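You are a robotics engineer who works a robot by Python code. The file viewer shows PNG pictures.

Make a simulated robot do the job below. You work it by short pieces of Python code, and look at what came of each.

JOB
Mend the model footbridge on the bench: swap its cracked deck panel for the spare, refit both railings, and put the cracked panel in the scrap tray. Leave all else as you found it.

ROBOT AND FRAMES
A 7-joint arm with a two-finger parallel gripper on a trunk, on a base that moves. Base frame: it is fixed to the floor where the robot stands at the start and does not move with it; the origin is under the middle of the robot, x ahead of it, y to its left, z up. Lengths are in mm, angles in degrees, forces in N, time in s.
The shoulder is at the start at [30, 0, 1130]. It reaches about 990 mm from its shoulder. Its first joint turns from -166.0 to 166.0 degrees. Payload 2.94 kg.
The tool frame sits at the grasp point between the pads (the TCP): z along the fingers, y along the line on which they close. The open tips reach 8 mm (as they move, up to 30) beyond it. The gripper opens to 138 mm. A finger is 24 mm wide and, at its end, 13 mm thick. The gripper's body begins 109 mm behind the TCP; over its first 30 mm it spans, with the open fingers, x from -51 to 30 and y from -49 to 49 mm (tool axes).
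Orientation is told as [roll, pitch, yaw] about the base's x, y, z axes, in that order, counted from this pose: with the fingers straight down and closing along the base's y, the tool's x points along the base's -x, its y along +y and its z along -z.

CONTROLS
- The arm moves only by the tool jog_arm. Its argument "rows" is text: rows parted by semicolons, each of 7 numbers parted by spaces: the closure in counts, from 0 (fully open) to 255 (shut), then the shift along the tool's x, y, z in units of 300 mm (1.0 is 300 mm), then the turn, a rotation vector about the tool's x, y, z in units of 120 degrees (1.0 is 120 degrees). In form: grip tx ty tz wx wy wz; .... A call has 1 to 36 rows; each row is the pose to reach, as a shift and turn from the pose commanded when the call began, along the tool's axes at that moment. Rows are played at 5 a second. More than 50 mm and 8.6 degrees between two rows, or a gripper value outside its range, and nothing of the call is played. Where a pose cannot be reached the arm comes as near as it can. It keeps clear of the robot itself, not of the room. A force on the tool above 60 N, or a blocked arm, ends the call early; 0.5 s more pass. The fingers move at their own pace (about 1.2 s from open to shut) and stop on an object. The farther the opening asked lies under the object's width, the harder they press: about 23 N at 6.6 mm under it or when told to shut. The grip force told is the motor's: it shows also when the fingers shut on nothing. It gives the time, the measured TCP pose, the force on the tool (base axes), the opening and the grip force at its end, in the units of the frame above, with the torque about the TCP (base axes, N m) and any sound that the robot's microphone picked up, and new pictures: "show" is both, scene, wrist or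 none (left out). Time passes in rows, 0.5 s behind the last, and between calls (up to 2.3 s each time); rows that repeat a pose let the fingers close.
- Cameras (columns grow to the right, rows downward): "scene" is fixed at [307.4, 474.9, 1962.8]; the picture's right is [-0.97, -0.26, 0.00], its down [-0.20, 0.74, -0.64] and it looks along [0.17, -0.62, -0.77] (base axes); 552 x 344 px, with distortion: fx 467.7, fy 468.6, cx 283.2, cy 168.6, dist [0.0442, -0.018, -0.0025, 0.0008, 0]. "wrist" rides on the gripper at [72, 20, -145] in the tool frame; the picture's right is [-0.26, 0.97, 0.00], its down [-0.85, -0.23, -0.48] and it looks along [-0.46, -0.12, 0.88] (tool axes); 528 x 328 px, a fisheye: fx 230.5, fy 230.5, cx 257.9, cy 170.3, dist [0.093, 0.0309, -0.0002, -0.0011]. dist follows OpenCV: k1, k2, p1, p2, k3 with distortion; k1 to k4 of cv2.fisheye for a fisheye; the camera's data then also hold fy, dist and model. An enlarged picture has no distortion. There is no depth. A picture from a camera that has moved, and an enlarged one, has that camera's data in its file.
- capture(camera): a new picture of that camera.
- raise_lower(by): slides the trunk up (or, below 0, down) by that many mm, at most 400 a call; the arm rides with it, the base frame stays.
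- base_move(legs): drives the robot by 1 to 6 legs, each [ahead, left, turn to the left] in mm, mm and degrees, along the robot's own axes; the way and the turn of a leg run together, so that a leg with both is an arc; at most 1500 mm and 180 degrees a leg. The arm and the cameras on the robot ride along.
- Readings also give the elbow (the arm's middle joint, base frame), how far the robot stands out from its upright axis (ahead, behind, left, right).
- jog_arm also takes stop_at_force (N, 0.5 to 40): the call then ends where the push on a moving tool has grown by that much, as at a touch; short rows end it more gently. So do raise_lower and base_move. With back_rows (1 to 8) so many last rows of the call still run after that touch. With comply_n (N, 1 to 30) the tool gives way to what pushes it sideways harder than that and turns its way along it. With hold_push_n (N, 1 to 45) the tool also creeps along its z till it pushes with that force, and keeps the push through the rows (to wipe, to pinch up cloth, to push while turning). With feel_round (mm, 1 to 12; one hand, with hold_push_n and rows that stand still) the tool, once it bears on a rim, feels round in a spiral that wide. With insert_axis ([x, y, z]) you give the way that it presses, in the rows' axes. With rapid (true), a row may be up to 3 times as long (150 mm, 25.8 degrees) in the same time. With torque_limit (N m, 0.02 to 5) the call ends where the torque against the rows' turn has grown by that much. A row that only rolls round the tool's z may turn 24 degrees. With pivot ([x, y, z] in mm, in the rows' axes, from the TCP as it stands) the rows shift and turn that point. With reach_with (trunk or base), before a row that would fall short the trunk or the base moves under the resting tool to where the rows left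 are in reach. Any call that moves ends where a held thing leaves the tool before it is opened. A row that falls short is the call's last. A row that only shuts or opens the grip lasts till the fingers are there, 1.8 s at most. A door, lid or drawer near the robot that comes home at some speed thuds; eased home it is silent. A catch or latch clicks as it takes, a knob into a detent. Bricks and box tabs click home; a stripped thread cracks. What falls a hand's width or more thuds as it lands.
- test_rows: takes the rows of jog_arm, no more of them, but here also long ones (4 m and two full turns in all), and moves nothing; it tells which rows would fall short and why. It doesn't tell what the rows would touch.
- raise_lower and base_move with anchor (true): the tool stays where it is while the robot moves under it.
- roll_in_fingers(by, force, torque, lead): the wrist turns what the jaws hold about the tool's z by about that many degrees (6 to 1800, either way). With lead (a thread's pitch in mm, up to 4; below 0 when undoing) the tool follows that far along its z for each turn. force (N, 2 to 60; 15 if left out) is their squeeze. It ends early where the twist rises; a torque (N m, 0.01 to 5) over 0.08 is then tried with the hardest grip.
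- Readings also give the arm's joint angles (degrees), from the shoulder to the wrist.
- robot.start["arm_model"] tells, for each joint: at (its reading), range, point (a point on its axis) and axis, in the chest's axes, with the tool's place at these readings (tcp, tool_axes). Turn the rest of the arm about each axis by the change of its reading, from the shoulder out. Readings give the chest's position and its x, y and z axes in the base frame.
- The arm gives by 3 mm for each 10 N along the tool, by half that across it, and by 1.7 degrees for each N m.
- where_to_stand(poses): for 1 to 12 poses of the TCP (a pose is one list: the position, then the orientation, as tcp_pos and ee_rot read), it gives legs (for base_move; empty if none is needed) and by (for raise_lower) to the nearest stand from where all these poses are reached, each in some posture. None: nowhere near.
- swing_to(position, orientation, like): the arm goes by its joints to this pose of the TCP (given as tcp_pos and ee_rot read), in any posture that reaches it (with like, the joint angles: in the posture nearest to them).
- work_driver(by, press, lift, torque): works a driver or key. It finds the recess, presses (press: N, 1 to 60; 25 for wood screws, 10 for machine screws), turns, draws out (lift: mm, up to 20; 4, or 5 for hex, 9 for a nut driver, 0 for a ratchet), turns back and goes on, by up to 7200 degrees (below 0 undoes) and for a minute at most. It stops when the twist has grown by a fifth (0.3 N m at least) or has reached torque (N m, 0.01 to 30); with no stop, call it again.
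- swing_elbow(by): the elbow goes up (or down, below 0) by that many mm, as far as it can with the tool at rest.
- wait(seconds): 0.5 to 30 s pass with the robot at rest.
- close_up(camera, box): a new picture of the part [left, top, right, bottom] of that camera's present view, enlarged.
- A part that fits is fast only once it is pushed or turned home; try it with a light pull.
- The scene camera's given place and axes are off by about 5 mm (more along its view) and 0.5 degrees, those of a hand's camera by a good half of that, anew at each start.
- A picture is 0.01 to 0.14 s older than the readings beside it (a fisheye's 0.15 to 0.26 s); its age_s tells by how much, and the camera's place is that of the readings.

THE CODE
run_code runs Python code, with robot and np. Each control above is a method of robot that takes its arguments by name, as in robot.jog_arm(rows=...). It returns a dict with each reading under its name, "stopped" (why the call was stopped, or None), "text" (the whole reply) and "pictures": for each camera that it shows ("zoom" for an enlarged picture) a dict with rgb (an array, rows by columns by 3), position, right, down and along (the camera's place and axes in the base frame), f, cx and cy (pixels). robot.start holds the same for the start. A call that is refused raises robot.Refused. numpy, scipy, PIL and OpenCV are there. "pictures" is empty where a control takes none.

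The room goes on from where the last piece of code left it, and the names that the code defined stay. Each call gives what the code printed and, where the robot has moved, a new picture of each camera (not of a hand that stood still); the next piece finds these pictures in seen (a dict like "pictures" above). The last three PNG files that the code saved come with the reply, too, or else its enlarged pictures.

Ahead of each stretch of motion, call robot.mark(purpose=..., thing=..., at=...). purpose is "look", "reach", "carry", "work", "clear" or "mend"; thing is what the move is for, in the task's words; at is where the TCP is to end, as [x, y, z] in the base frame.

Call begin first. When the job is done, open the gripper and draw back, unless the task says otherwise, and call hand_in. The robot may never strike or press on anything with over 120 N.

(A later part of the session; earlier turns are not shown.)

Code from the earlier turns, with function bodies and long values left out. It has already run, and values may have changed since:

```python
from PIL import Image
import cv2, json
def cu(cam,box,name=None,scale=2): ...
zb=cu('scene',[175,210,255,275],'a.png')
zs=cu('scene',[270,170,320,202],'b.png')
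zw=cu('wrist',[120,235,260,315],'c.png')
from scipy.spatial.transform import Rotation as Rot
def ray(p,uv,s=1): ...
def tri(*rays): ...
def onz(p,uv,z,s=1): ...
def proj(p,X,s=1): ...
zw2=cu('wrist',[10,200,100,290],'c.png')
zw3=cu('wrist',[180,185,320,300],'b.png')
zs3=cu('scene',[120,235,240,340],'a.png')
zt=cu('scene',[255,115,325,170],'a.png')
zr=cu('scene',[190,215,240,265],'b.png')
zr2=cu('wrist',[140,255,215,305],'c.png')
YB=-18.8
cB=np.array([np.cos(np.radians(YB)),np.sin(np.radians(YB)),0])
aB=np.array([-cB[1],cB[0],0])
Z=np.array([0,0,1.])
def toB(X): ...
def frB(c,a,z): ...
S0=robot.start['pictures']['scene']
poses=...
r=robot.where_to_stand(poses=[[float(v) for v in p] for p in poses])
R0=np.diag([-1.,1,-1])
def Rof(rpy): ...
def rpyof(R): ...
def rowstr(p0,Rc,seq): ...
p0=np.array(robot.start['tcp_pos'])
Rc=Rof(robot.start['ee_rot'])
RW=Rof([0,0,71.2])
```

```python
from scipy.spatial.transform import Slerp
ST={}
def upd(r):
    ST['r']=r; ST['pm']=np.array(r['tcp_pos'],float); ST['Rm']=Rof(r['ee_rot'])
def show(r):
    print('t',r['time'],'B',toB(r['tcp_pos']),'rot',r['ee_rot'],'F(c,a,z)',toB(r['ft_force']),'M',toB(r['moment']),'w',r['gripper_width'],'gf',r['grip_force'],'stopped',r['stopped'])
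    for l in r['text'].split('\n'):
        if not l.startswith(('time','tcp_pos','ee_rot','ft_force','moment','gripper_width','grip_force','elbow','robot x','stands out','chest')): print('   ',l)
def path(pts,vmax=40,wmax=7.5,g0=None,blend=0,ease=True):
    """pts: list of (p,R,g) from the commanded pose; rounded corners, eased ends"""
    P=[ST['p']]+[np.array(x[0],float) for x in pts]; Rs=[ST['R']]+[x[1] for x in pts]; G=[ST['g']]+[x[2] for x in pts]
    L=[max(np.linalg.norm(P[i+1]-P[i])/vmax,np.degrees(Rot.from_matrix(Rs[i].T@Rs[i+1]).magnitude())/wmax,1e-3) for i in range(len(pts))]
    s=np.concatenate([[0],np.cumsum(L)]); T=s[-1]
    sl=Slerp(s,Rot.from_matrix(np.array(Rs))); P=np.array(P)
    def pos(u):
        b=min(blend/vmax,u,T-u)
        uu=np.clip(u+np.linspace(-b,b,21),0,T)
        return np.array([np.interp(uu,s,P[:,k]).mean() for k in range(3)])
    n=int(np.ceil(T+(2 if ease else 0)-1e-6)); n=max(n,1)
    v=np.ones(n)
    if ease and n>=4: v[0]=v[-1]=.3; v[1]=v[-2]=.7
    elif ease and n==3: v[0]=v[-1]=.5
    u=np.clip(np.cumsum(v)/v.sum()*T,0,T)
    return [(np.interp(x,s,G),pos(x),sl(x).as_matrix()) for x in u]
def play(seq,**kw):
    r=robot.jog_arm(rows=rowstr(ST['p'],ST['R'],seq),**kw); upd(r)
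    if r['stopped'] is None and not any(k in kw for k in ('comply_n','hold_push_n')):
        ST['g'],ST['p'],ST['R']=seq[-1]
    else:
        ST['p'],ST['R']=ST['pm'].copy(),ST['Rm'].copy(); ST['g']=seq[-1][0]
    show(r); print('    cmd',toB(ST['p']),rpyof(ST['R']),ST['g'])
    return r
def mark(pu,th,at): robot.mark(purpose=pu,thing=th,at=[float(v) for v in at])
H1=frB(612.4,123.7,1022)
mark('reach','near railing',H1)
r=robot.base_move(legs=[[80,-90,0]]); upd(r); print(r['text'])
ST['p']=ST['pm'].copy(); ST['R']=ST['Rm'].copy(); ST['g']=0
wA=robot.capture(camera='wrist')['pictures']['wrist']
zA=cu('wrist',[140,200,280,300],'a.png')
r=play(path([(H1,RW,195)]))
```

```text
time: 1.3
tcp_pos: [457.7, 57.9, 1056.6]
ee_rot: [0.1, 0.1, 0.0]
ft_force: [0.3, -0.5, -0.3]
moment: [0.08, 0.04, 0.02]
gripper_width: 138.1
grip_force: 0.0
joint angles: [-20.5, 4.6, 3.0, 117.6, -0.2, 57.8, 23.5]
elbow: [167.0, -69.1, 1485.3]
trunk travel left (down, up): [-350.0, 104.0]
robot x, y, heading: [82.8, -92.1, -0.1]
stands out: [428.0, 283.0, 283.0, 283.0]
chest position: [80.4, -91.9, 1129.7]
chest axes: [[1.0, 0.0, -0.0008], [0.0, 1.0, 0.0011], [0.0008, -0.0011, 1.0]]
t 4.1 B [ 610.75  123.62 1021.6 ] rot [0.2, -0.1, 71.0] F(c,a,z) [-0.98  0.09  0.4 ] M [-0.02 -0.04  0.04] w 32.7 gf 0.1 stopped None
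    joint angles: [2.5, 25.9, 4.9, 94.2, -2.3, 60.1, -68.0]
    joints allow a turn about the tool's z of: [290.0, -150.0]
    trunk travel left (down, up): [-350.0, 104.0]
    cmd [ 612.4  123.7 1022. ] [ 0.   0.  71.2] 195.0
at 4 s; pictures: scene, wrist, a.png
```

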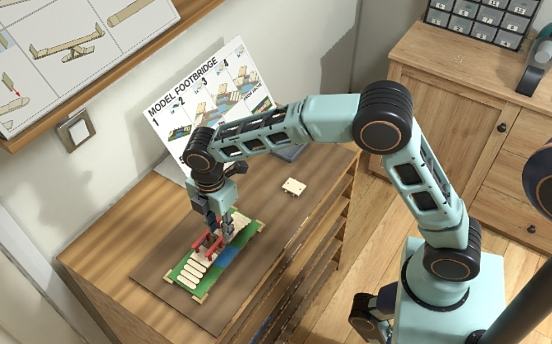

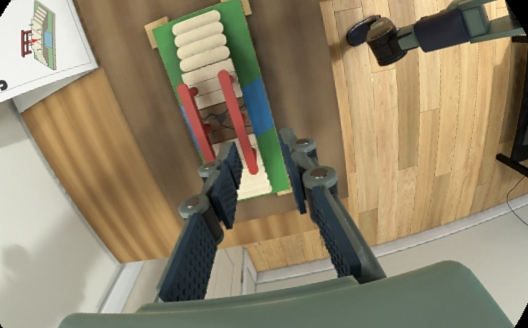

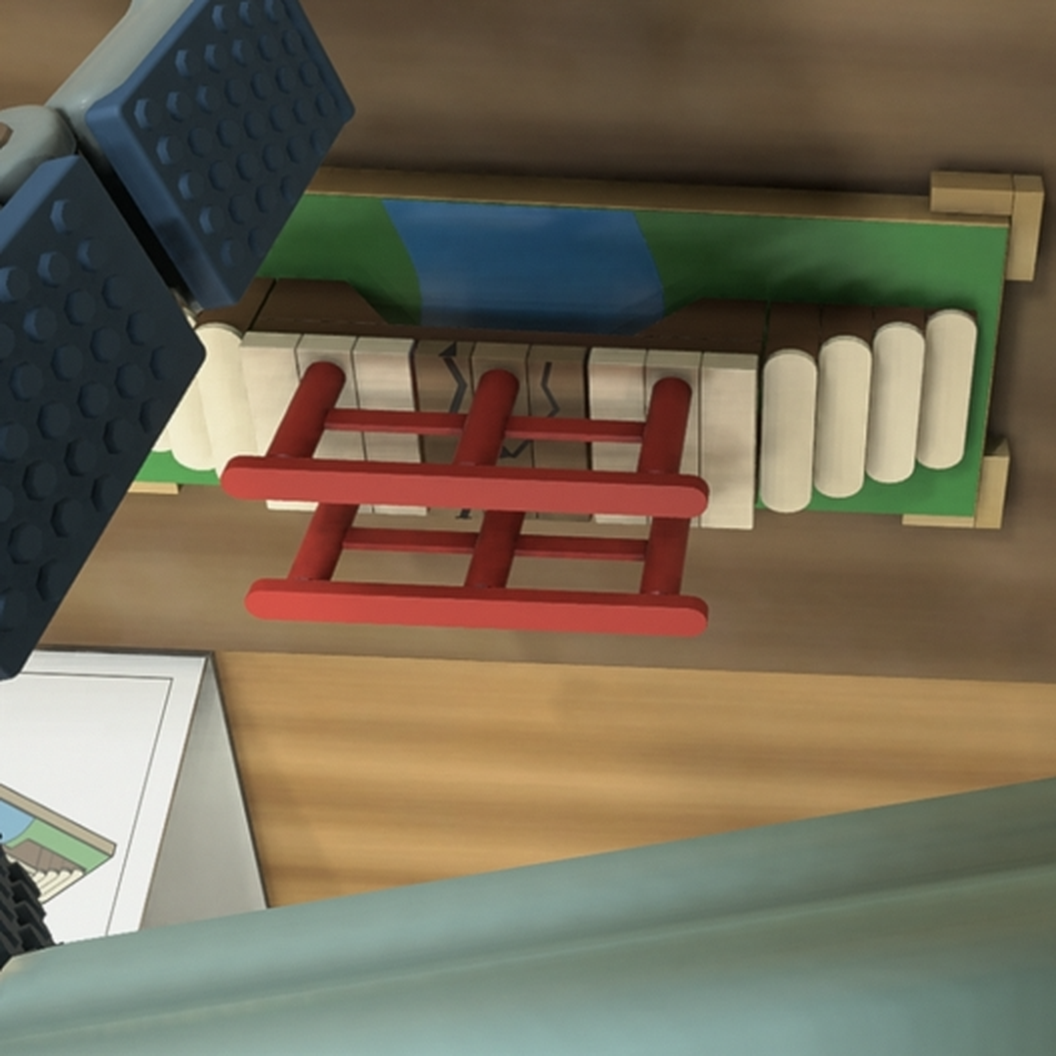

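```python
def snap(cam,box,name=None,scale=2):
    p=cu(cam,box,name,scale); p=dict(p); p['tcp']=ST['pm'].copy(); p['Rt']=ST['Rm'].copy(); p['cmd']=ST['p'].copy(); p['Rcmd']=ST['R'].copy(); return p
z1a=snap('wrist',[165,60,295,190],'a.png')
z1b=snap('wrist',[205,115,315,225],'b.png')
z1s=snap('scene',[175,205,260,275],'c.png')
print({a:b for a,b in z1a.items() if a!='rgb'})
```

```text
{'position': array([ 575.7, -139.8, 1167.6]), 'right': array([-0.83,  0.56,  0.  ]), 'down': array([0.5 , 0.73, 0.48]), 'along': array([ 0.27,  0.4 , -0.88]), 'f': 857.4, 'cx': 380.4, 'cy': 451.3, 'age_s': 0.202, 'tcp': array([ 618. ,  -79.8, 1021.6]), 'Rt': array([[-0.33, -0.95, -0.  ],
       [-0.95,  0.33,  0.  ],
       [-0.  ,  0.  , -1.  ]]), 'cmd': array([ 619.59,  -80.25, 1022.  ]), 'Rcmd': array([[-0.32, -0.95,  0.  ],
       [-0.95,  0.32,  0.  ],
       [-0.  ,  0.  , -1.  ]])}
at 4 s; pictures: a.png, b.png, c.png
```

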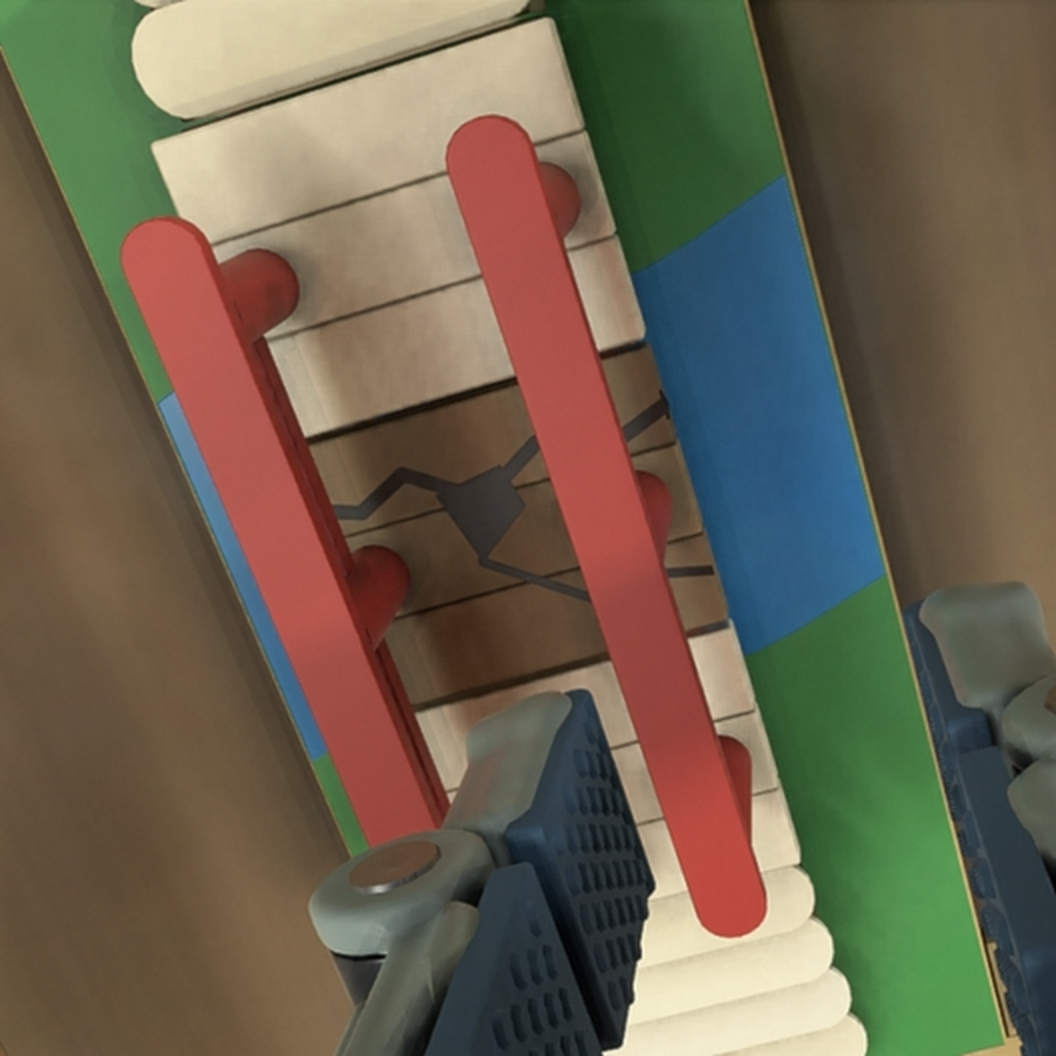

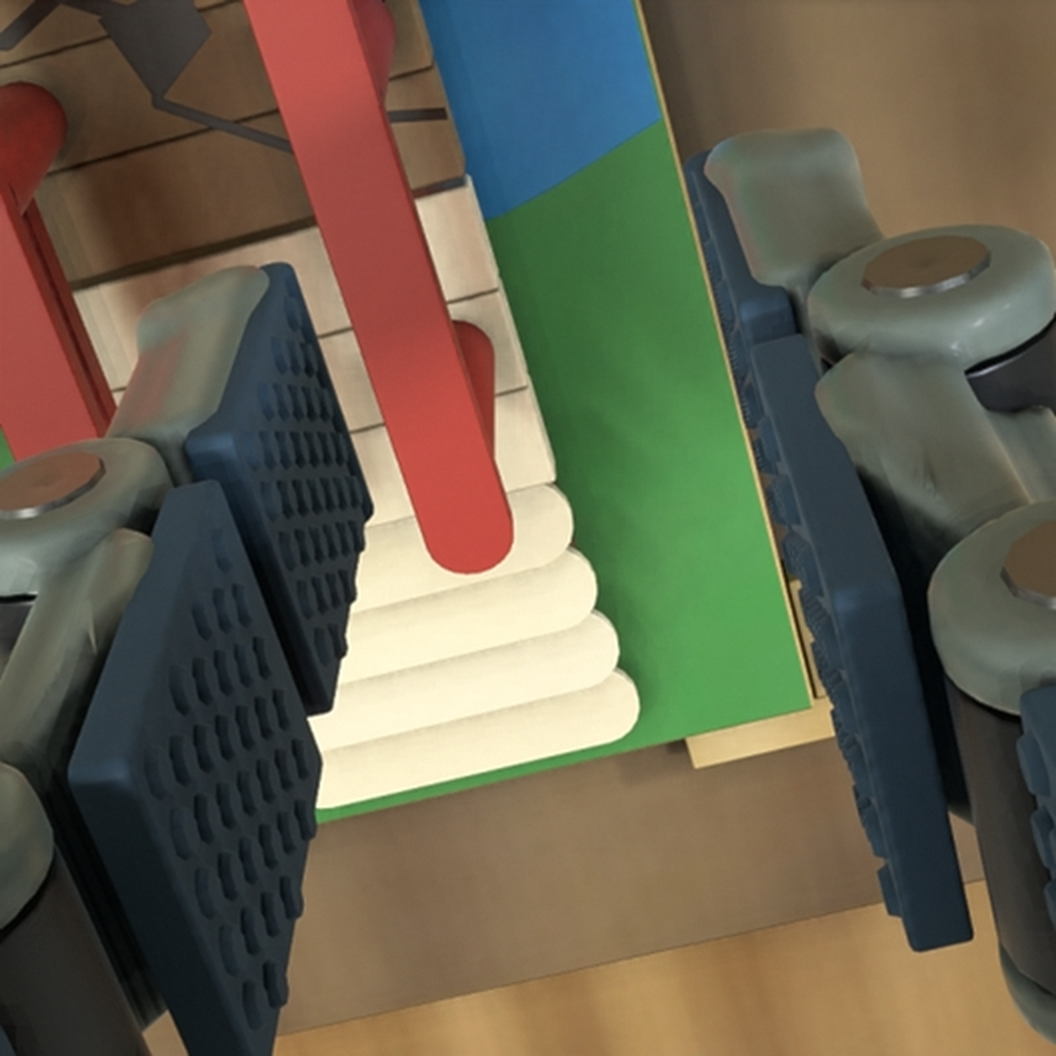

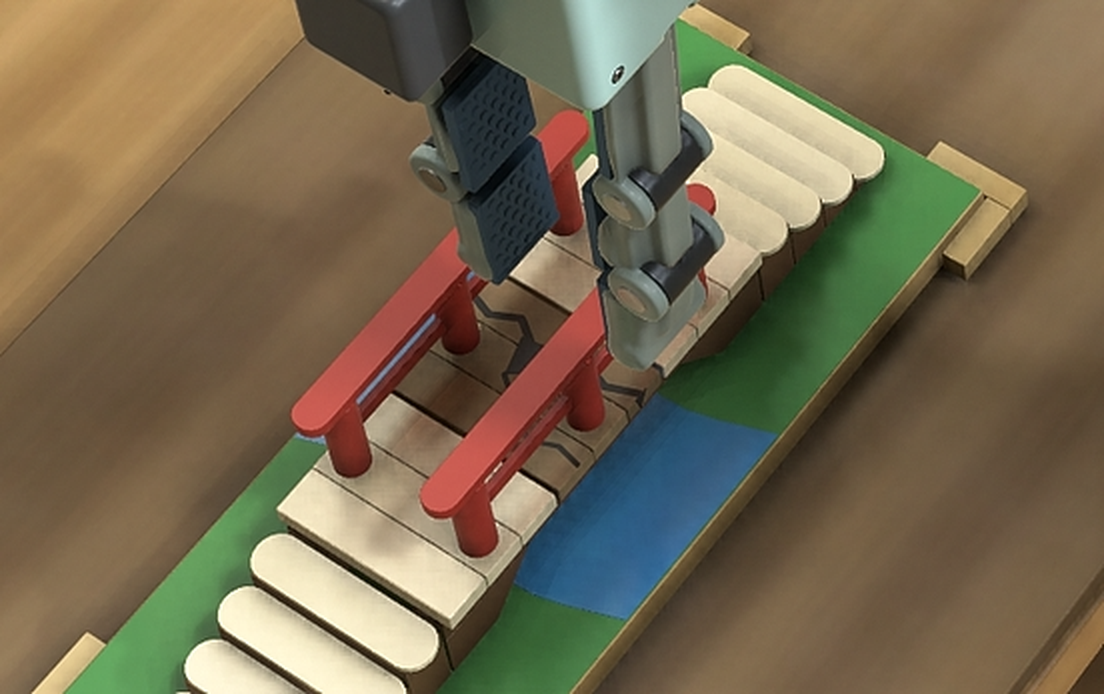

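```python
from scipy.optimize import least_squares
from scipy.ndimage import map_coordinates, gaussian_filter, gaussian_filter1d
def ontoolx(p,uv,x,s=2):
    o,d=ray(p,uv,s); o=p['Rt'].T@(o-p['tcp']); d=p['Rt'].T@d; return o+d*(x-o[0])/d[0]
print('left tip',ontoolx(z1b,(290,266),12),ontoolx(z1b,(372,510),-12),'right tip',ontoolx(z1b,(688,160),12))
print('left pad top',ontoolx(z1b,(228,440),12),'right',ontoolx(z1b,(752,300),12))
for z in (zw,zw2,zw3,zr2): z['tcp']=np.array(robot.start['tcp_pos']); z['Rt']=Rof(robot.start['ee_rot'])
zA['tcp']=np.array([457.7,57.9,1056.6]); zA['Rt']=Rof([.1,.1,0])
PAR={}; PRI={}
def addp(n,v,s=None):
    PAR[n]=np.atleast_1d(np.array(v,float)); PRI[n]=(PAR[n].copy(),None if s is None else np.broadcast_to(np.array(s,float),PAR[n].shape))
addp('wc',np.zeros(6),[2,2,2,.25,.25,.25]); addp('sc',np.zeros(6),[5,5,8,.5,.5,.5])
def camfix(p,grp,P):
    A=np.stack([p['right'],p['down'],p['along']],1).astype(float); o=np.array(p['position'],float)
    d=P['sc'] if grp=='scene' else P['wc']
    o=o+A@d[:3]; A=A@Rot.from_rotvec(np.radians(d[3:])).as_matrix()
    if grp in P and grp!='scene':
        e=P[grp]; Re=Rot.from_rotvec(np.radians(e[3:])).as_matrix(); o=p['tcp']+e[:3]+Re@(o-p['tcp']); A=Re@A
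    q=dict(p); q.update(position=o,right=A[:,0],down=A[:,1],along=A[:,2]); return q
def place(pose,X):
    R=Rot.from_euler('z',pose[3]+YB,degrees=True).as_matrix()
    if len(pose)>4: R=R@Rot.from_euler('xy',pose[4:6],degrees=True).as_matrix()
    return frB(*pose[:3])+X@R.T
def seg(A,B,n,m=.06):
    t=np.linspace(m,1-m,n)[:,None]; A=np.array(A,float);B=np.array(B,float); X=A+(B-A)*t
    d=(B-A)/np.linalg.norm(B-A); return X,np.tile(d,(n,1))
def arc(C,r,t0,t1,n):
    t=np.radians(np.linspace(t0,t1,n)); return np.array(C,float)+r*np.stack([np.cos(t),np.sin(t),0*t],1),np.stack([-np.sin(t),np.cos(t),0*t],1)
def cat(*l): return np.concatenate([x[0] for x in l]),np.concatenate([x[1] for x in l])
def stadium(c,z,L,W):
    h=L/2-W/2
    return cat(seg((c+W/2,-h,z),(c+W/2,h,z),24,.01),arc((c,h,z),W/2,10,170,14),seg((c-W/2,h,z),(c-W/2,-h,z),24,.01),arc((c,-h,z),W/2,190,350,14))
def rect(c,a,z,W,L,n=14):
    q=[(c+W/2,a-L/2,z),(c+W/2,a+L/2,z),(c-W/2,a+L/2,z),(c-W/2,a-L/2,z)]
    return cat(*[seg(q[i],q[(i+1)%4],n) for i in range(4)])
def placed(pose,XT):
    X,T=XT; return place(pose,X),place(pose,X+T*.1)
isred=lambda c:(c[...,0]>1.55*c[...,1])&(c[...,0]>1.6*c[...,2])&(c[...,0]>110)&(c[...,1]<1.25*c[...,2]+5)
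isgrn=lambda c:((c[...,1]>1.15*c[...,0])&(c[...,1]>1.2*c[...,2]))|((c[...,2]>1.6*c[...,0])&(c[...,2]>100))
def t_red(ci,co): return isred(ci)&(ci[...,1]>48)&(~isred(co)|(co[...,1]<.8*ci[...,1]))
def t_grn(ci,co): return isgrn(ci)&~isgrn(co)&(co[...,0]>1.03*co[...,1])&(co[...,0]<1.45*co[...,1])&(co[...,2]<.72*co[...,0])
def t_any(ci,co): return np.ones(len(ci),bool)
def t_dark(ci,co): return ci.sum(-1)<.85*co.sum(-1)
def t_light(ci,co): return co.sum(-1)<.9*ci.sum(-1)
def findedges(p,q,fn,test,P,rng):
    X,X2=fn(P); u=proj(q,X); t=proj(q,X2)-u; t/=np.linalg.norm(t,axis=1,keepdims=True)
    n=np.stack([-t[:,1],t[:,0]],1)   # outward for curves that run anticlockwise seen from above
    if '_f' not in p: p['_f']=gaussian_filter(p['rgb'].astype(float),(.6,.6,0))
    im=p['_f']; s=np.arange(-rng-3,rng+3.01,.25)
    c=0
    for k in (-1,0,1):
        pts=u[:,None]+n[:,None]*s[None,:,None]+k*t[:,None]
        c=c+np.stack([map_coordinates(im[...,j],[pts[...,1],pts[...,0]],order=1,mode='nearest') for j in range(3)],-1)/3
    g=np.linalg.norm(gaussian_filter1d(c,2,axis=1,order=1),axis=2)*4
    idx=[];E=[]
    for i in range(len(u)):
        if not(4<u[i,0]<im.shape[1]-5 and 4<u[i,1]<im.shape[0]-5): continue
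        js=[j for j in range(12,len(s)-12) if g[i,j]>g[i,j-1] and g[i,j]>=g[i,j+1] and g[i,j]>5]
        js=[j for j in js if test(c[i,j-8][None],c[i,j+8][None])[0]]
        if not js: continue
        j=max(js,key=lambda j:g[i,j]*np.exp(-.5*(s[j]/rng)**2)); dd=.5*(g[i,j-1]-g[i,j+1])/(g[i,j-1]-2*g[i,j]+g[i,j+1])
        idx.append(i);E.append(u[i]+n[i]*(s[j]+.25*dd))
    idx=np.array(idx,int); return idx,np.array(E).reshape(-1,2),n[idx]
def fit(obs,free,rngs=(8,4,2),extra=None,verbose=True,sig=.5):
    sizes=[len(PAR[k]) for k in free]
    def unpack(x):
        P=dict(PAR);i=0
        for k,n in zip(free,sizes): P[k]=x[i:i+n]; i+=n
        return P
    for rng in rngs:
        M=[findedges(p,camfix(p,g,PAR),fn,test,PAR,rng) for p,g,fn,test in obs]
        def parts(P):
            return [((proj(camfix(p,g,P),fn(P)[0][i])-E)*n).sum(1)/sig if len(i) else np.zeros(0) for (p,g,fn,test),(i,E,n) in zip(obs,M)]
        def res(x):
            P=unpack(x); r=np.concatenate(parts(P)); r=np.sign(r)*np.sqrt(np.log1p(r*r))
            l=[r]+[(P[k]-PRI[k][0])/PRI[k][1] for k in free if PRI[k][1] is not None]
            if extra: l.append(extra(P))
            return np.concatenate(l)
        x0=np.concatenate([PAR[k] for k in free])
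        sol=least_squares(lambda y:res(x0+y),np.zeros(len(x0)),diff_step=None,max_nfev=30,method='trf')
        PAR.update(unpack(x0+sol.x))
    if verbose:
        print('n/med px',[(len(r),round(float(np.median(np.abs(r))*sig),2) if len(r) else None) for r in parts(PAR)])
        for k in free: print(k,PAR[k])
    return M
def overlay(p,g,fns,name,s=2):
    im=cv2.resize(p['rgb'],None,fx=s,fy=s,interpolation=cv2.INTER_CUBIC); q=camfix(p,g,PAR)
    for fn in fns:
        for u in proj(q,fn(PAR)[0],s):
            if np.all(np.abs(u)<5000): cv2.circle(im,(int(round(u[0]*8)),int(round(u[1]*8))),12,(0,255,255),-1,cv2.LINE_AA,3)
    Image.fromarray(im).save(name)
def topose(p,g,uv,z,s=2): return toB(onz(camfix(p,g,PAR),uv,z,s))
for n,l in [('nr-',[(zb,(735,160)),(zw,(262,540)),(zA,(243,483)),(z1a,(491,158))]),('nr+',[(zb,(459,480)),(zw,(640,553)),(zA,(686,500)),(z1a,(731,905))]),('fr-',[(zb,(600,82)),(zw,(290,630)),(zA,(266,604)),(z1a,(165,258))]),
   ('deck n-',[(zb,(805,228)),(zw,(271,407)),(zA,(240,347)),(z1a,(552,18))]),('deck n+',[(zb,(471,609)),(zw,(713,425)),(zA,(756,367)),(z1a,(800,862))])]:
    for sub in (l,l[1:]):
        X,e=tri(*[ray(p,uv,2) for p,uv in sub]); print(n,toB(X),e)
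```

```text
left tip [ 12.   -13.52  20.48] [-12.   -13.8   21.34] right tip [12.   20.21 21.25]
left pad top [ 12.   -15.06 -11.44] right [12.   22.34 -9.8 ]
nr- [622.7   66.07 949.31] [7.04, 0.34, 4.33, 3.53]
nr- [625.96  64.41 949.31] [1.52, 2.28, 1.47]
nr+ [623.25 169.55 947.67] [7.74, 1.24, 5.06, 2.88]
nr+ [626.32 168.15 948.36] [1.88, 2.25, 1.34]
fr- [663.42  66.46 950.23] [7.17, 0.26, 4.07, 4.06]
fr- [667.5   64.48 949.49] [1.46, 2.23, 1.54]
deck n- [614.55  53.83 913.28] [8.76, 0.51, 5.4, 3.8]
deck n- [618.09  51.78 913.54] [2.01, 2.62, 1.13]
deck n+ [615.56 182.64 912.03] [7.15, 1.35, 4.84, 2.55]
deck n+ [618.64 181.77 912.3 ] [2.01, 2.34, 1.1]
at 4 s; pictures: none, as the robot has not moved
```

```python
for g in ('v0','vA','v1'): addp(g,np.zeros(6),[.7,.7,.5,.1,.1,.15])
addp('br',[645,117,913,0],[30,30,30,3]); addp('rail',[20.5,36,112,10.5],[2,4,5,2]); addp('pan',[56,42,43],[3,3,3]); addp('base',[106,254,28],[6,10,5])
addp('tip',[23,12],[6,.3])
def f_nr(P): r=P['rail']; return placed(P['br'],stadium(-r[0],r[1],r[2],r[3]))
def f_fr(P): r=P['rail']; return placed(P['br'],stadium(r[0],r[1],r[2],r[3]))
def f_base(P): b=P['base']; return placed(P['br'],rect(0,0,-b[2],b[0],b[1],20))
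def f_deck(P): b=P['pan']; return placed(P['br'],rect(0,0,0,b[0],b[1]+2*b[2],20))
def loc(P,n):
    r=P['rail'];b=P['pan'];h=r[2]/2-r[3]/2;d=b[1]/2+b[2]
    X={'nr-':(-r[0],-h,r[1]),'nr+':(-r[0],h,r[1]),'fr-':(r[0],-h,r[1]),'fr+':(r[0],h,r[1]),'dn-':(-b[0]/2,-d,0),'dn+':(-b[0]/2,d,0),'df-':(b[0]/2,-d,0),'df+':(b[0]/2,d,0),
       'gn+':(-P['base'][0]/2,P['base'][1]/2,-P['base'][2]),'gf+':(P['base'][0]/2,P['base'][1]/2,-P['base'][2]),'gn-':(-P['base'][0]/2,-P['base'][1]/2,-P['base'][2])}[n]
    return place(P['br'],np.array(X,float))
PTS=[(zb,'scene',{'nr-':(735,160),'nr+':(459,480),'fr-':(600,82),'fr+':(320,394),'dn-':(805,228),'dn+':(471,609),'df+':(283,497),'df-':(621,113),'gn-':(1043,151)}),
 (zs3,'scene',{'gn+':(685,419),'gf+':(467,274)}),
 (zw,'v0',{'nr-':(262,540),'nr+':(640,553),'fr-':(290,630),'fr+':(650,641),'dn-':(271,407),'dn+':(713,425),'df+':(718,547),'gn+':(931,296),'gf+':(924,520)}),
 (zA,'vA',{'nr-':(243,483),'nr+':(686,500),'fr-':(266,604),'fr+':(687,620),'dn-':(240,347),'dn+':(756,367),'df+':(753,528),'df-':(267,508),'gn+':(1007,227)}),
 (z1a,'v1',{'nr-':(491,158),'nr+':(731,905),'fr-':(165,258),'dn-':(552,18),'dn+':(800,862),'df-':(151,145)}),(z1b,'v1',{'gn+':(810,708)})]
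def tooltrue(p,g,P,X):
    e=P[g]; Re=Rot.from_rotvec(np.radians(e[3:])).as_matrix(); return p['tcp']+e[:3]+Re@p['Rt']@np.array(X,float)
def tipres(P):
    zt_,hx=P['tip']; w=32.7/2+P['gap'][0]; l=[]
    for p,g,X,uv,sg in [(z1b,'v1',(hx,-w,zt_),(290,266),3),(z1b,'v1',(-hx,-w,zt_),(372,510),4),(z1b,'v1',(hx,w,zt_),(688,160),3),(z1s,'scene',(-hx,-w,zt_),(497,283),3),(z1s,'scene',(hx,-w,zt_),(558,219),3)]:
        l.append((proj(camfix(p,g,P),tooltrue(z1b,'v1',P,X),2)[0]-uv)/sg)
    return np.concatenate(l)
addp('gap',[0],[.7])
def ptres(P): return np.concatenate([(proj(camfix(p,g,P),loc(P,n),2)[0]-uv)/2.5 for p,g,d in PTS for n,uv in d.items()]+[tipres(P)])
free=['wc','sc','v0','vA','v1','br','rail','pan','base','tip','gap']
obs=[(p,g,f,t) for p,g in [(zr,'scene'),(zr2,'v0'),(zA,'vA'),(z1a,'v1')] for f,t in [(f_nr,t_red),(f_fr,t_red)]]
M=fit(obs[:1],free,rngs=(.3,),extra=ptres)
print(np.abs(ptres(PAR)).max(),tipres(PAR))
obs+=[(p,g,f_base,t_grn) for p,g in [(zs3,'scene'),(zb,'scene'),(zw,'v0'),(zA,'vA'),(z1a,'v1'),(z1b,'v1')]]
M=fit(obs,free,rngs=(2.5,1.5),extra=ptres)
print(np.abs(ptres(PAR)).max(),tipres(PAR))
overlay(z1a,'v1',[f_nr,f_fr,f_base,f_deck],'a.png');overlay(zA,'vA',[f_nr,f_fr,f_base,f_deck],'b.png');overlay(zb,'scene',[f_nr,f_fr,f_base,f_deck],'c.png')
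```

```text
n/med px [(0, None)]
wc [-3.64  1.29  0.81  0.31  0.2  -0.09]
sc [ 1.1   0.74 -0.06  0.49 -0.25  0.37]
v0 [ 0.83 -0.67  0.45 -0.08 -0.12  0.01]
vA [-0.84  1.35 -0.33  0.12  0.08  0.02]
v1 [ 0.03 -0.69 -0.11 -0.08  0.05  0.08]
br [649.66 114.85 909.88   0.23]
rail [ 20.98  35.93 114.7   10.07]
pan [58.03 42.44 43.89]
base [108.73 259.32  29.28]
tip [22.03 11.93]
gap [0.63]
2.8221493407173055 [-0.51 -0.38 -0.2   0.18 -0.17  0.86  0.49  1.29  0.7  -0.21]
n/med px [(75, 0.07), (75, 0.07), (75, 0.25), (75, 0.21), (73, 0.12), (75, 0.1), (62, 0.18), (51, 0.22), (44, 0.27), (37, 0.09), (39, 0.12), (37, 0.12), (19, 0.11), (22, 0.12)]
wc [-3.59  1.5   1.83  0.52  0.2  -0.19]
sc [-2.   -8.   -0.42  0.06 -0.12  0.08]
v0 [ 1.63 -1.16  0.72 -0.13  0.06  0.06]
vA [-1.8   2.05  0.02  0.02  0.04  0.05]
v1 [ 0.1  -0.78 -0.8   0.07  0.16  0.03]
br [649.84 114.93 907.35   0.39]
rail [ 21.03  36.9  114.3   10.35]
pan [58.12 42.52 44.04]
base [109.14 260.61  29.35]
tip [22.83 11.93]
gap [0.61]
3.034654103404546 [-0.57 -0.44 -0.33  0.35 -0.16  0.99  0.59  1.45  0.83  0.02]
at 4 s; pictures: a.png, b.png, c.png
```

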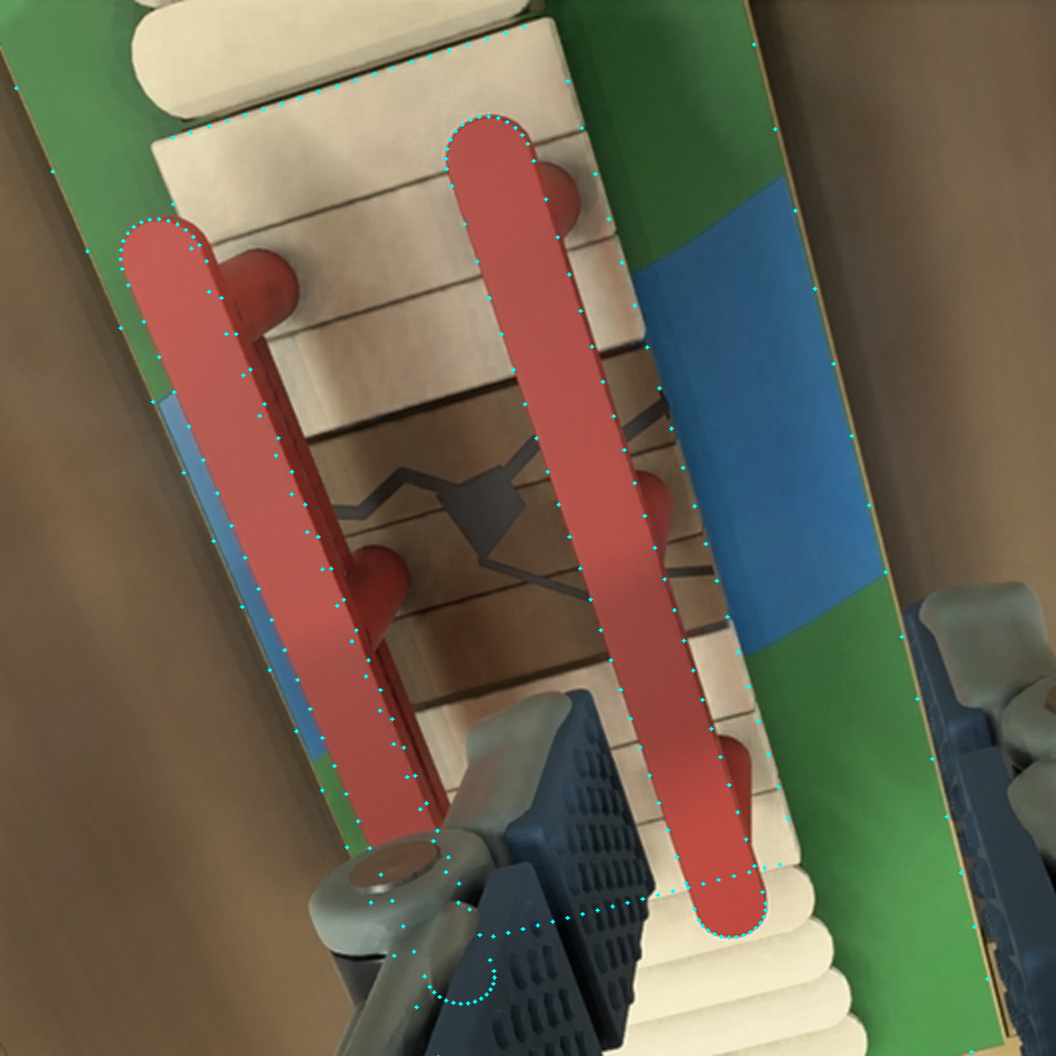

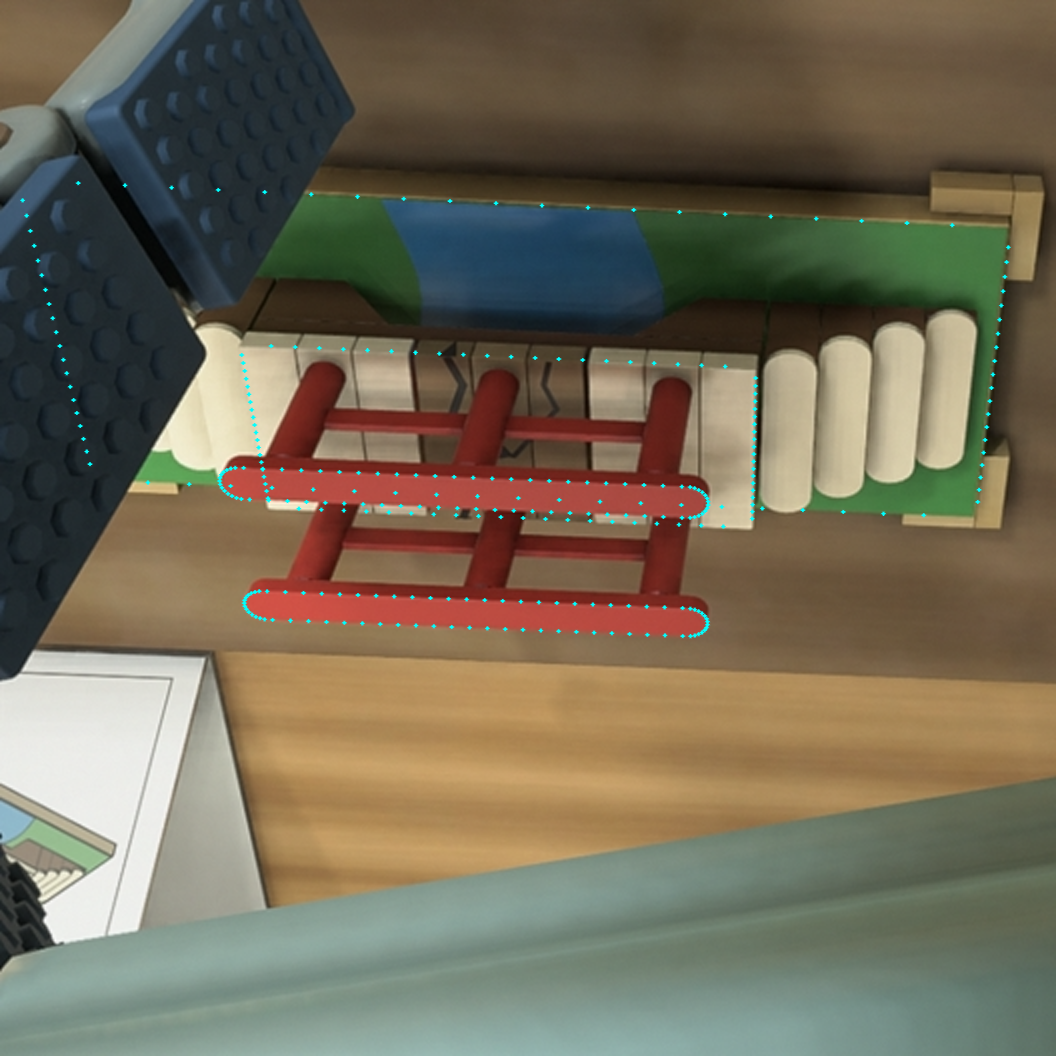

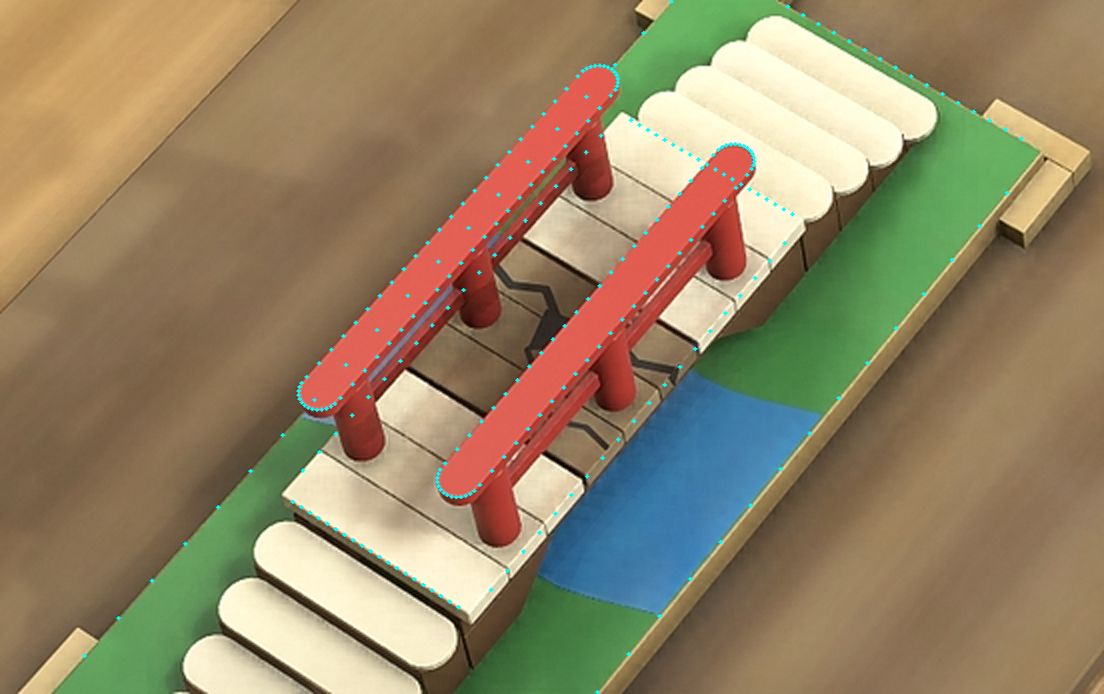

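```python
RW=Rof([0,0,71.7])
mark('reach','near railing',frB(630,115.6,953))
r=play(path([(frB(630,115.6,978),RW,198)],vmax=25))
z2a=snap('wrist',[165,60,315,210])
z2b=snap('wrist',[205,115,315,225])
z2s=snap('scene',[175,205,260,275],'c.png')
addp('v2',np.zeros(6),[.7,.7,.5,.1,.1,.15])
obs2=[(z2a,'v2',f_nr,t_red),(z2a,'v2',f_fr,t_red),(z2a,'v2',f_base,t_grn)]
M=fit(obs2,['v2'],rngs=(10,4,2))
obs+=obs2; free+=['v2']
M=fit(obs,free,rngs=(1.5,),extra=ptres)
def intool(p,g,X):
    e=PAR[g]; Re=Rot.from_rotvec(np.radians(e[3:])).as_matrix(); return (np.array(X)-p['tcp']-e[:3])@(Re@p['Rt'])
print('rail ends in tool',intool(z2a,'v2',loc(PAR,'nr-')),intool(z2a,'v2',loc(PAR,'nr+')))
overlay(z2a,'v2',[f_nr,f_fr,f_base,f_deck],'a.png')
```

```text
t 5.4 B [628.43 117.28 977.  ] rot [0.2, -0.2, 71.5] F(c,a,z) [0.51 0.07 0.3 ] M [-0.02  0.02 -0.02] w 31.2 gf 0.1 stopped None
    joint angles: [3.7, 31.3, 4.7, 93.5, -2.8, 55.5, -69.7]
    joints allow a turn about the tool's z of: [290.0, -140.0]
    trunk travel left (down, up): [-350.0, 104.0]
    cmd [630.  115.6 978. ] [ 0.   0.  71.7] 198.0
n/med px [(62, 0.23), (38, 0.33), (13, 0.09)]
v2 [ 0.9   0.74  1.63  0.06  0.07 -0.03]
n/med px [(75, 0.07), (75, 0.07), (74, 0.26), (75, 0.2), (73, 0.12), (75, 0.1), (63, 0.22), (51, 0.19), (44, 0.26), (37, 0.08), (39, 0.12), (37, 0.11), (19, 0.14), (22, 0.11), (62, 0.22), (38, 0.32), (14, 0.16)]
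wc [-3.59  1.44  1.79  0.53  0.18 -0.11]
sc [-2.47 -8.16 -1.2   0.05 -0.06  0.14]
v0 [ 1.4  -1.02  0.46 -0.14  0.08  0.07]
vA [-1.99  2.02 -0.28  0.01  0.06  0.05]
v1 [-0.14 -1.18 -1.31  0.06  0.12  0.02]
br [649.82 114.37 906.47   0.31]
rail [ 21.05  36.96 114.43  10.35]
pan [58.19 42.55 44.11]
base [109.26 260.97  29.41]
tip [23.1  11.94]
gap [0.64]
v2 [ 0.65  0.28  1.08  0.04  0.04 -0.04]
rail ends in tool [55.68  0.01 34.43] [-48.39   0.1   34.84]
at 5 s; pictures: scene, wrist, c.png, a.png
```

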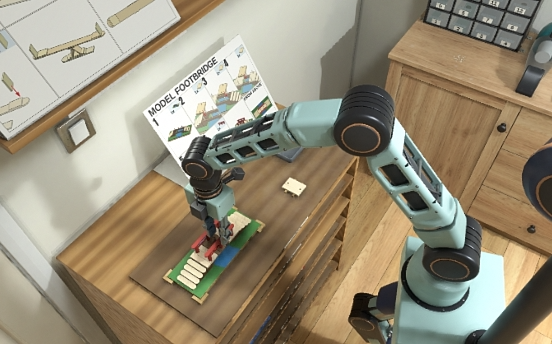

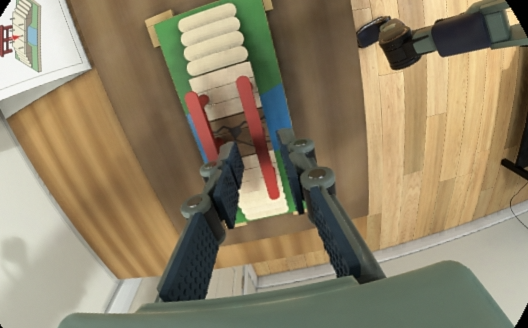

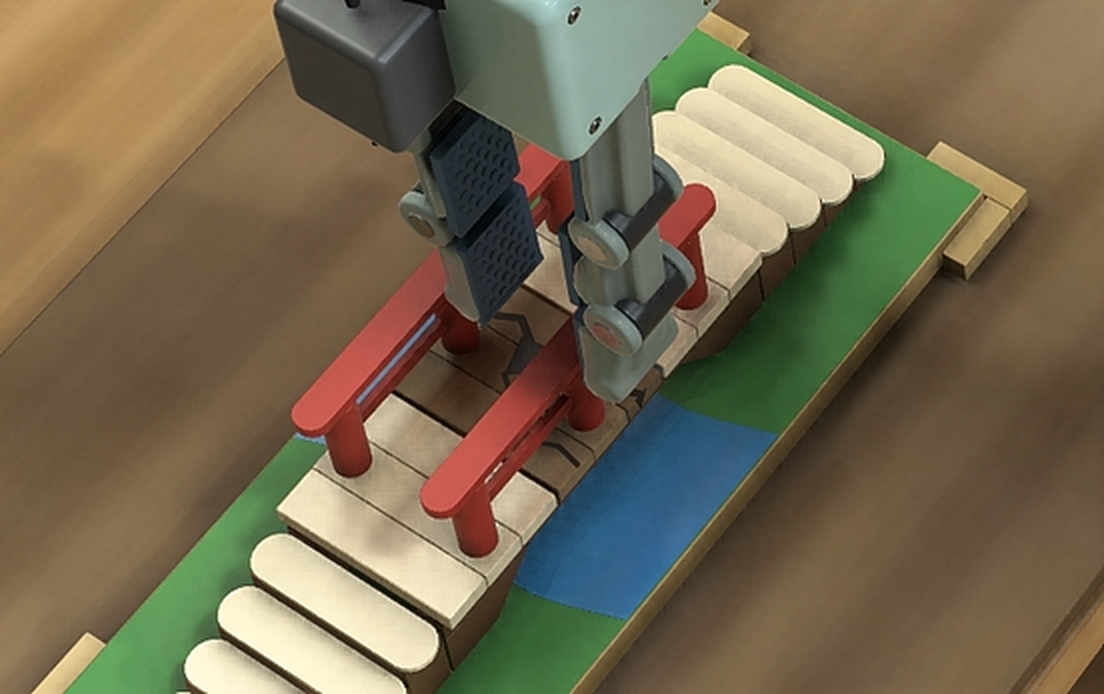

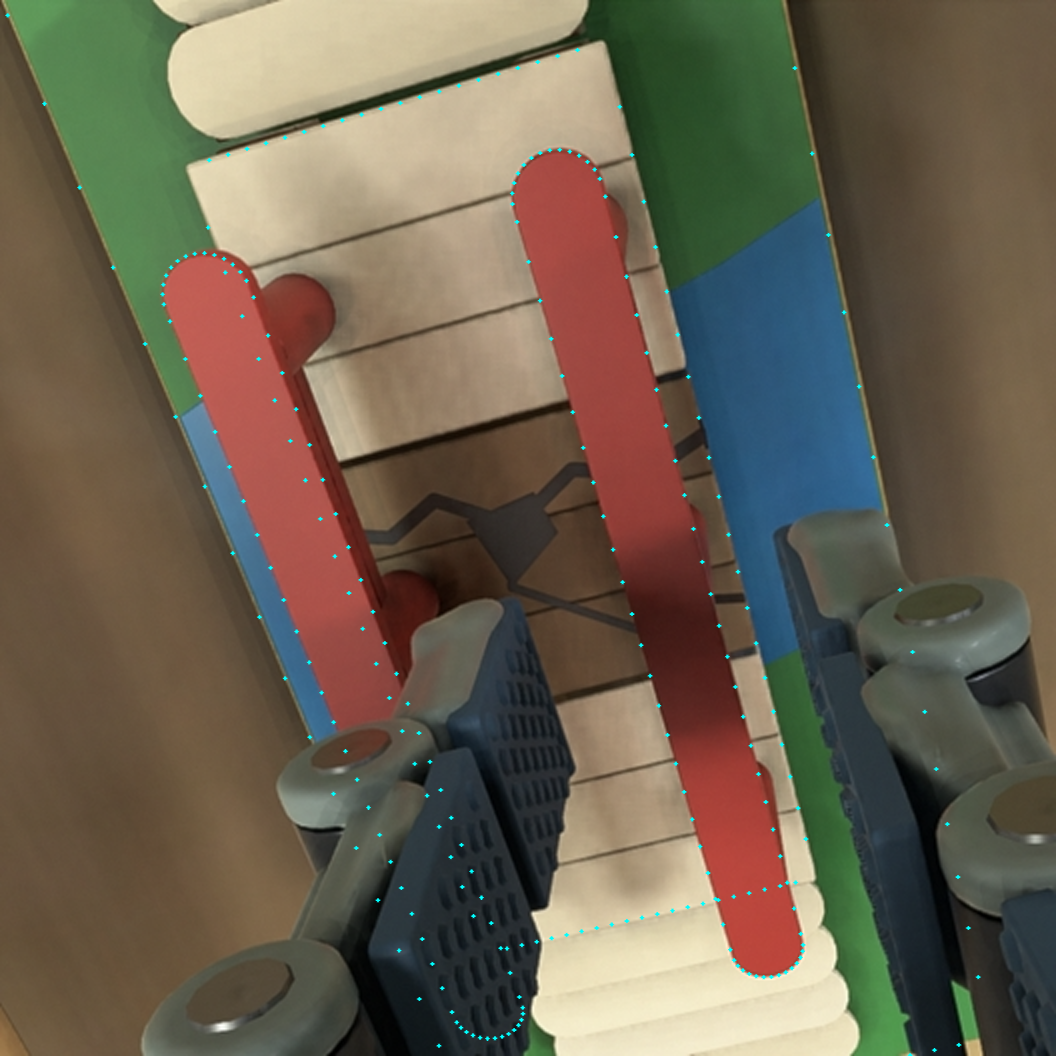

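```python
G1=frB(630,112.6,951)
mark('reach','near railing',G1)
seq=path([(G1,RW,205)],vmax=15)
r=play(seq+[(255,G1,RW)]*3)
z3a=snap('wrist',[170,70,330,230])
z3s=snap('scene',[175,205,260,275],'c.png')
addp('v3',np.zeros(6),[.7,.7,.5,.1,.1,.15])
obs3=[(z3a,'v3',f_nr,t_red),(z3a,'v3',f_fr,t_red),(z3a,'v3',f_base,t_grn)]
M=fit(obs3,['v3'],rngs=(10,4,2))
print('rail ends in tool',intool(z3a,'v3',loc(PAR,'nr-')),intool(z3a,'v3',loc(PAR,'nr+')))
overlay(z3a,'v3',[f_nr,f_fr,f_base,f_deck],'a.png')
```

```text
t 7.6 B [628.9  113.42 950.8 ] rot [0.3, -0.2, 71.4] F(c,a,z) [-0.69 -0.13 -0.1 ] M [-0.    0.04 -0.05] w 10.1 gf 22.7 stopped None
    mean force: [-1.35, 0.16, 0.2]
    joint angles: [3.9, 33.4, 4.6, 94.9, -3.0, 52.1, -69.8]
    joints allow a turn about the tool's z of: [290.0, -140.0]
    trunk travel left (down, up): [-350.0, 104.0]
    cmd [630.  112.6 951. ] [ 0.   0.  71.7] 255
n/med px [(27, 1.16), (45, 0.22), (9, 0.62)]
v3 [-1.1  -0.02  0.83 -0.21 -0.26 -0.1 ]
rail ends in tool [50.85 -1.09  8.13] [-53.23  -0.72   8.28]
at 8 s; pictures: scene, wrist, c.png, a.png
```

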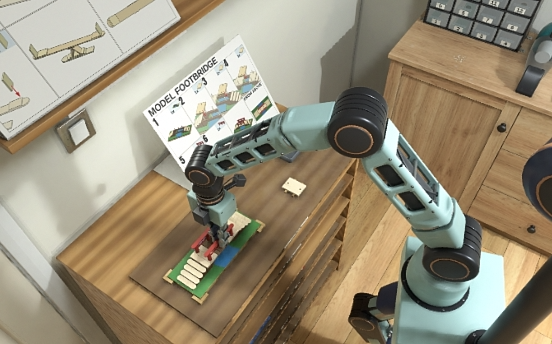

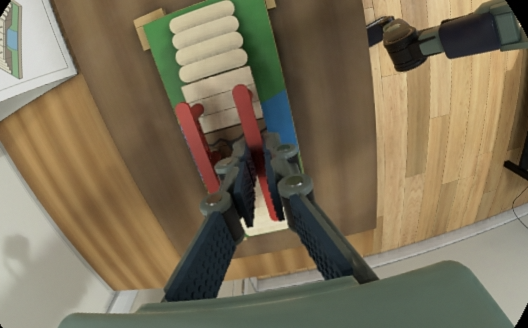

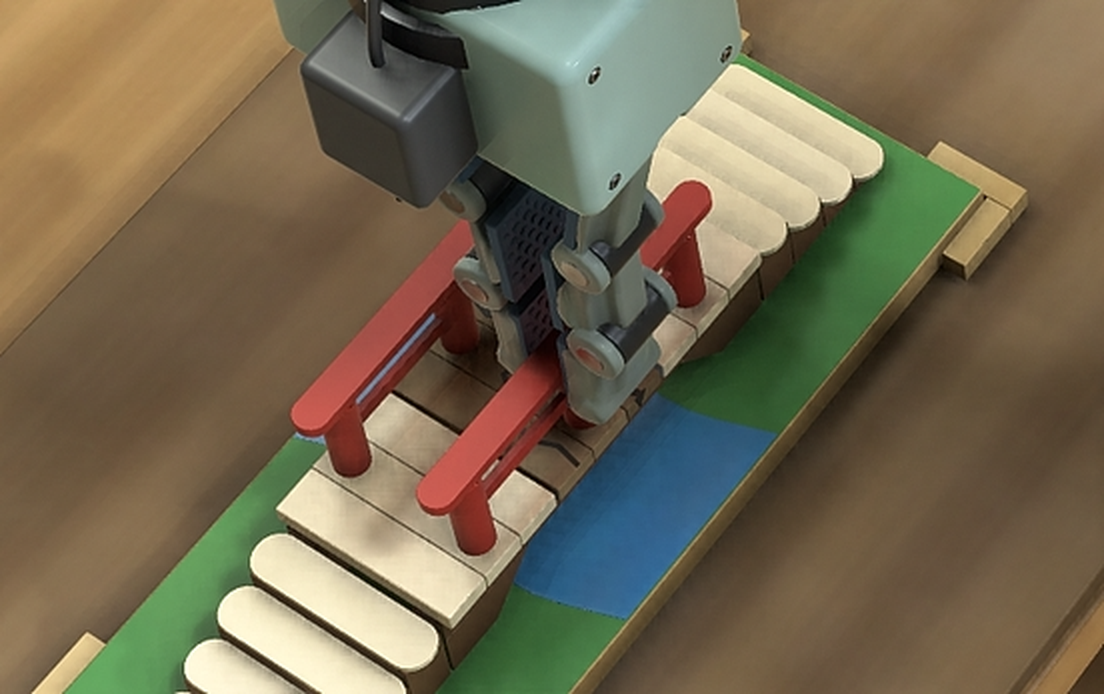

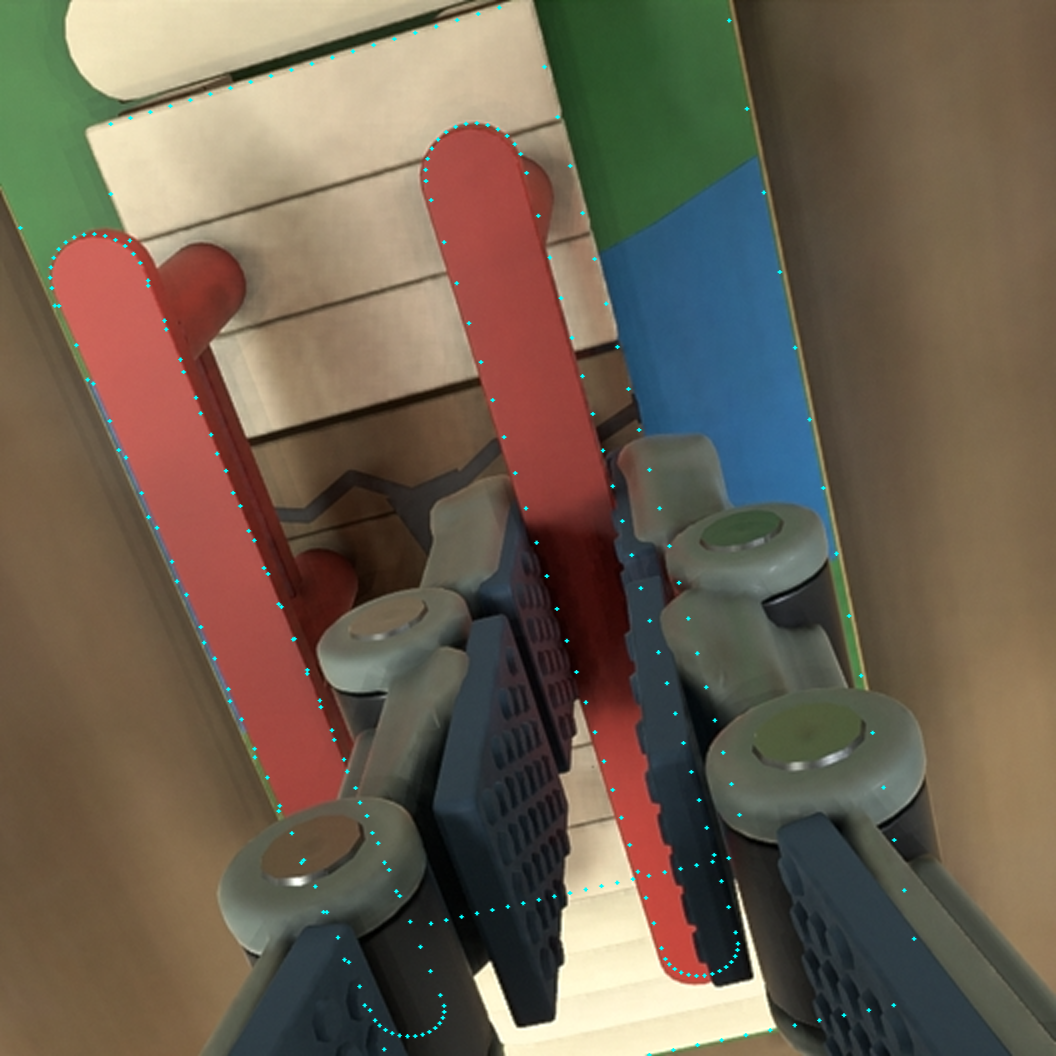

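```python
mark('work','near railing',G1+30*Z)
G1n=frB(629.5,112.6,951)
r=play(path([(G1n+30*Z,RW,255)],vmax=10,ease=False),stop_at_force=14)
z4a=snap('wrist',[170,70,330,230],'a.png')
z4s=snap('scene',[175,205,260,275],'c.png')
```

```text
t 9.3 B [629.03 112.41 980.2 ] rot [0.2, -0.2, 71.5] F(c,a,z) [ 1.36  0.04 -0.5 ] M [ 0.02  0.01 -0.01] w 10.1 gf 23.3 stopped None
    joint angles: [4.1, 30.8, 4.9, 93.5, -2.9, 56.0, -69.9]
    joints allow a turn about the tool's z of: [290.0, -140.0]
    trunk travel left (down, up): [-350.0, 104.0]
    cmd [629.5 112.6 981. ] [ 0.   0.  71.7] 255.0
at 9 s; pictures: scene, wrist, a.png, c.png
```

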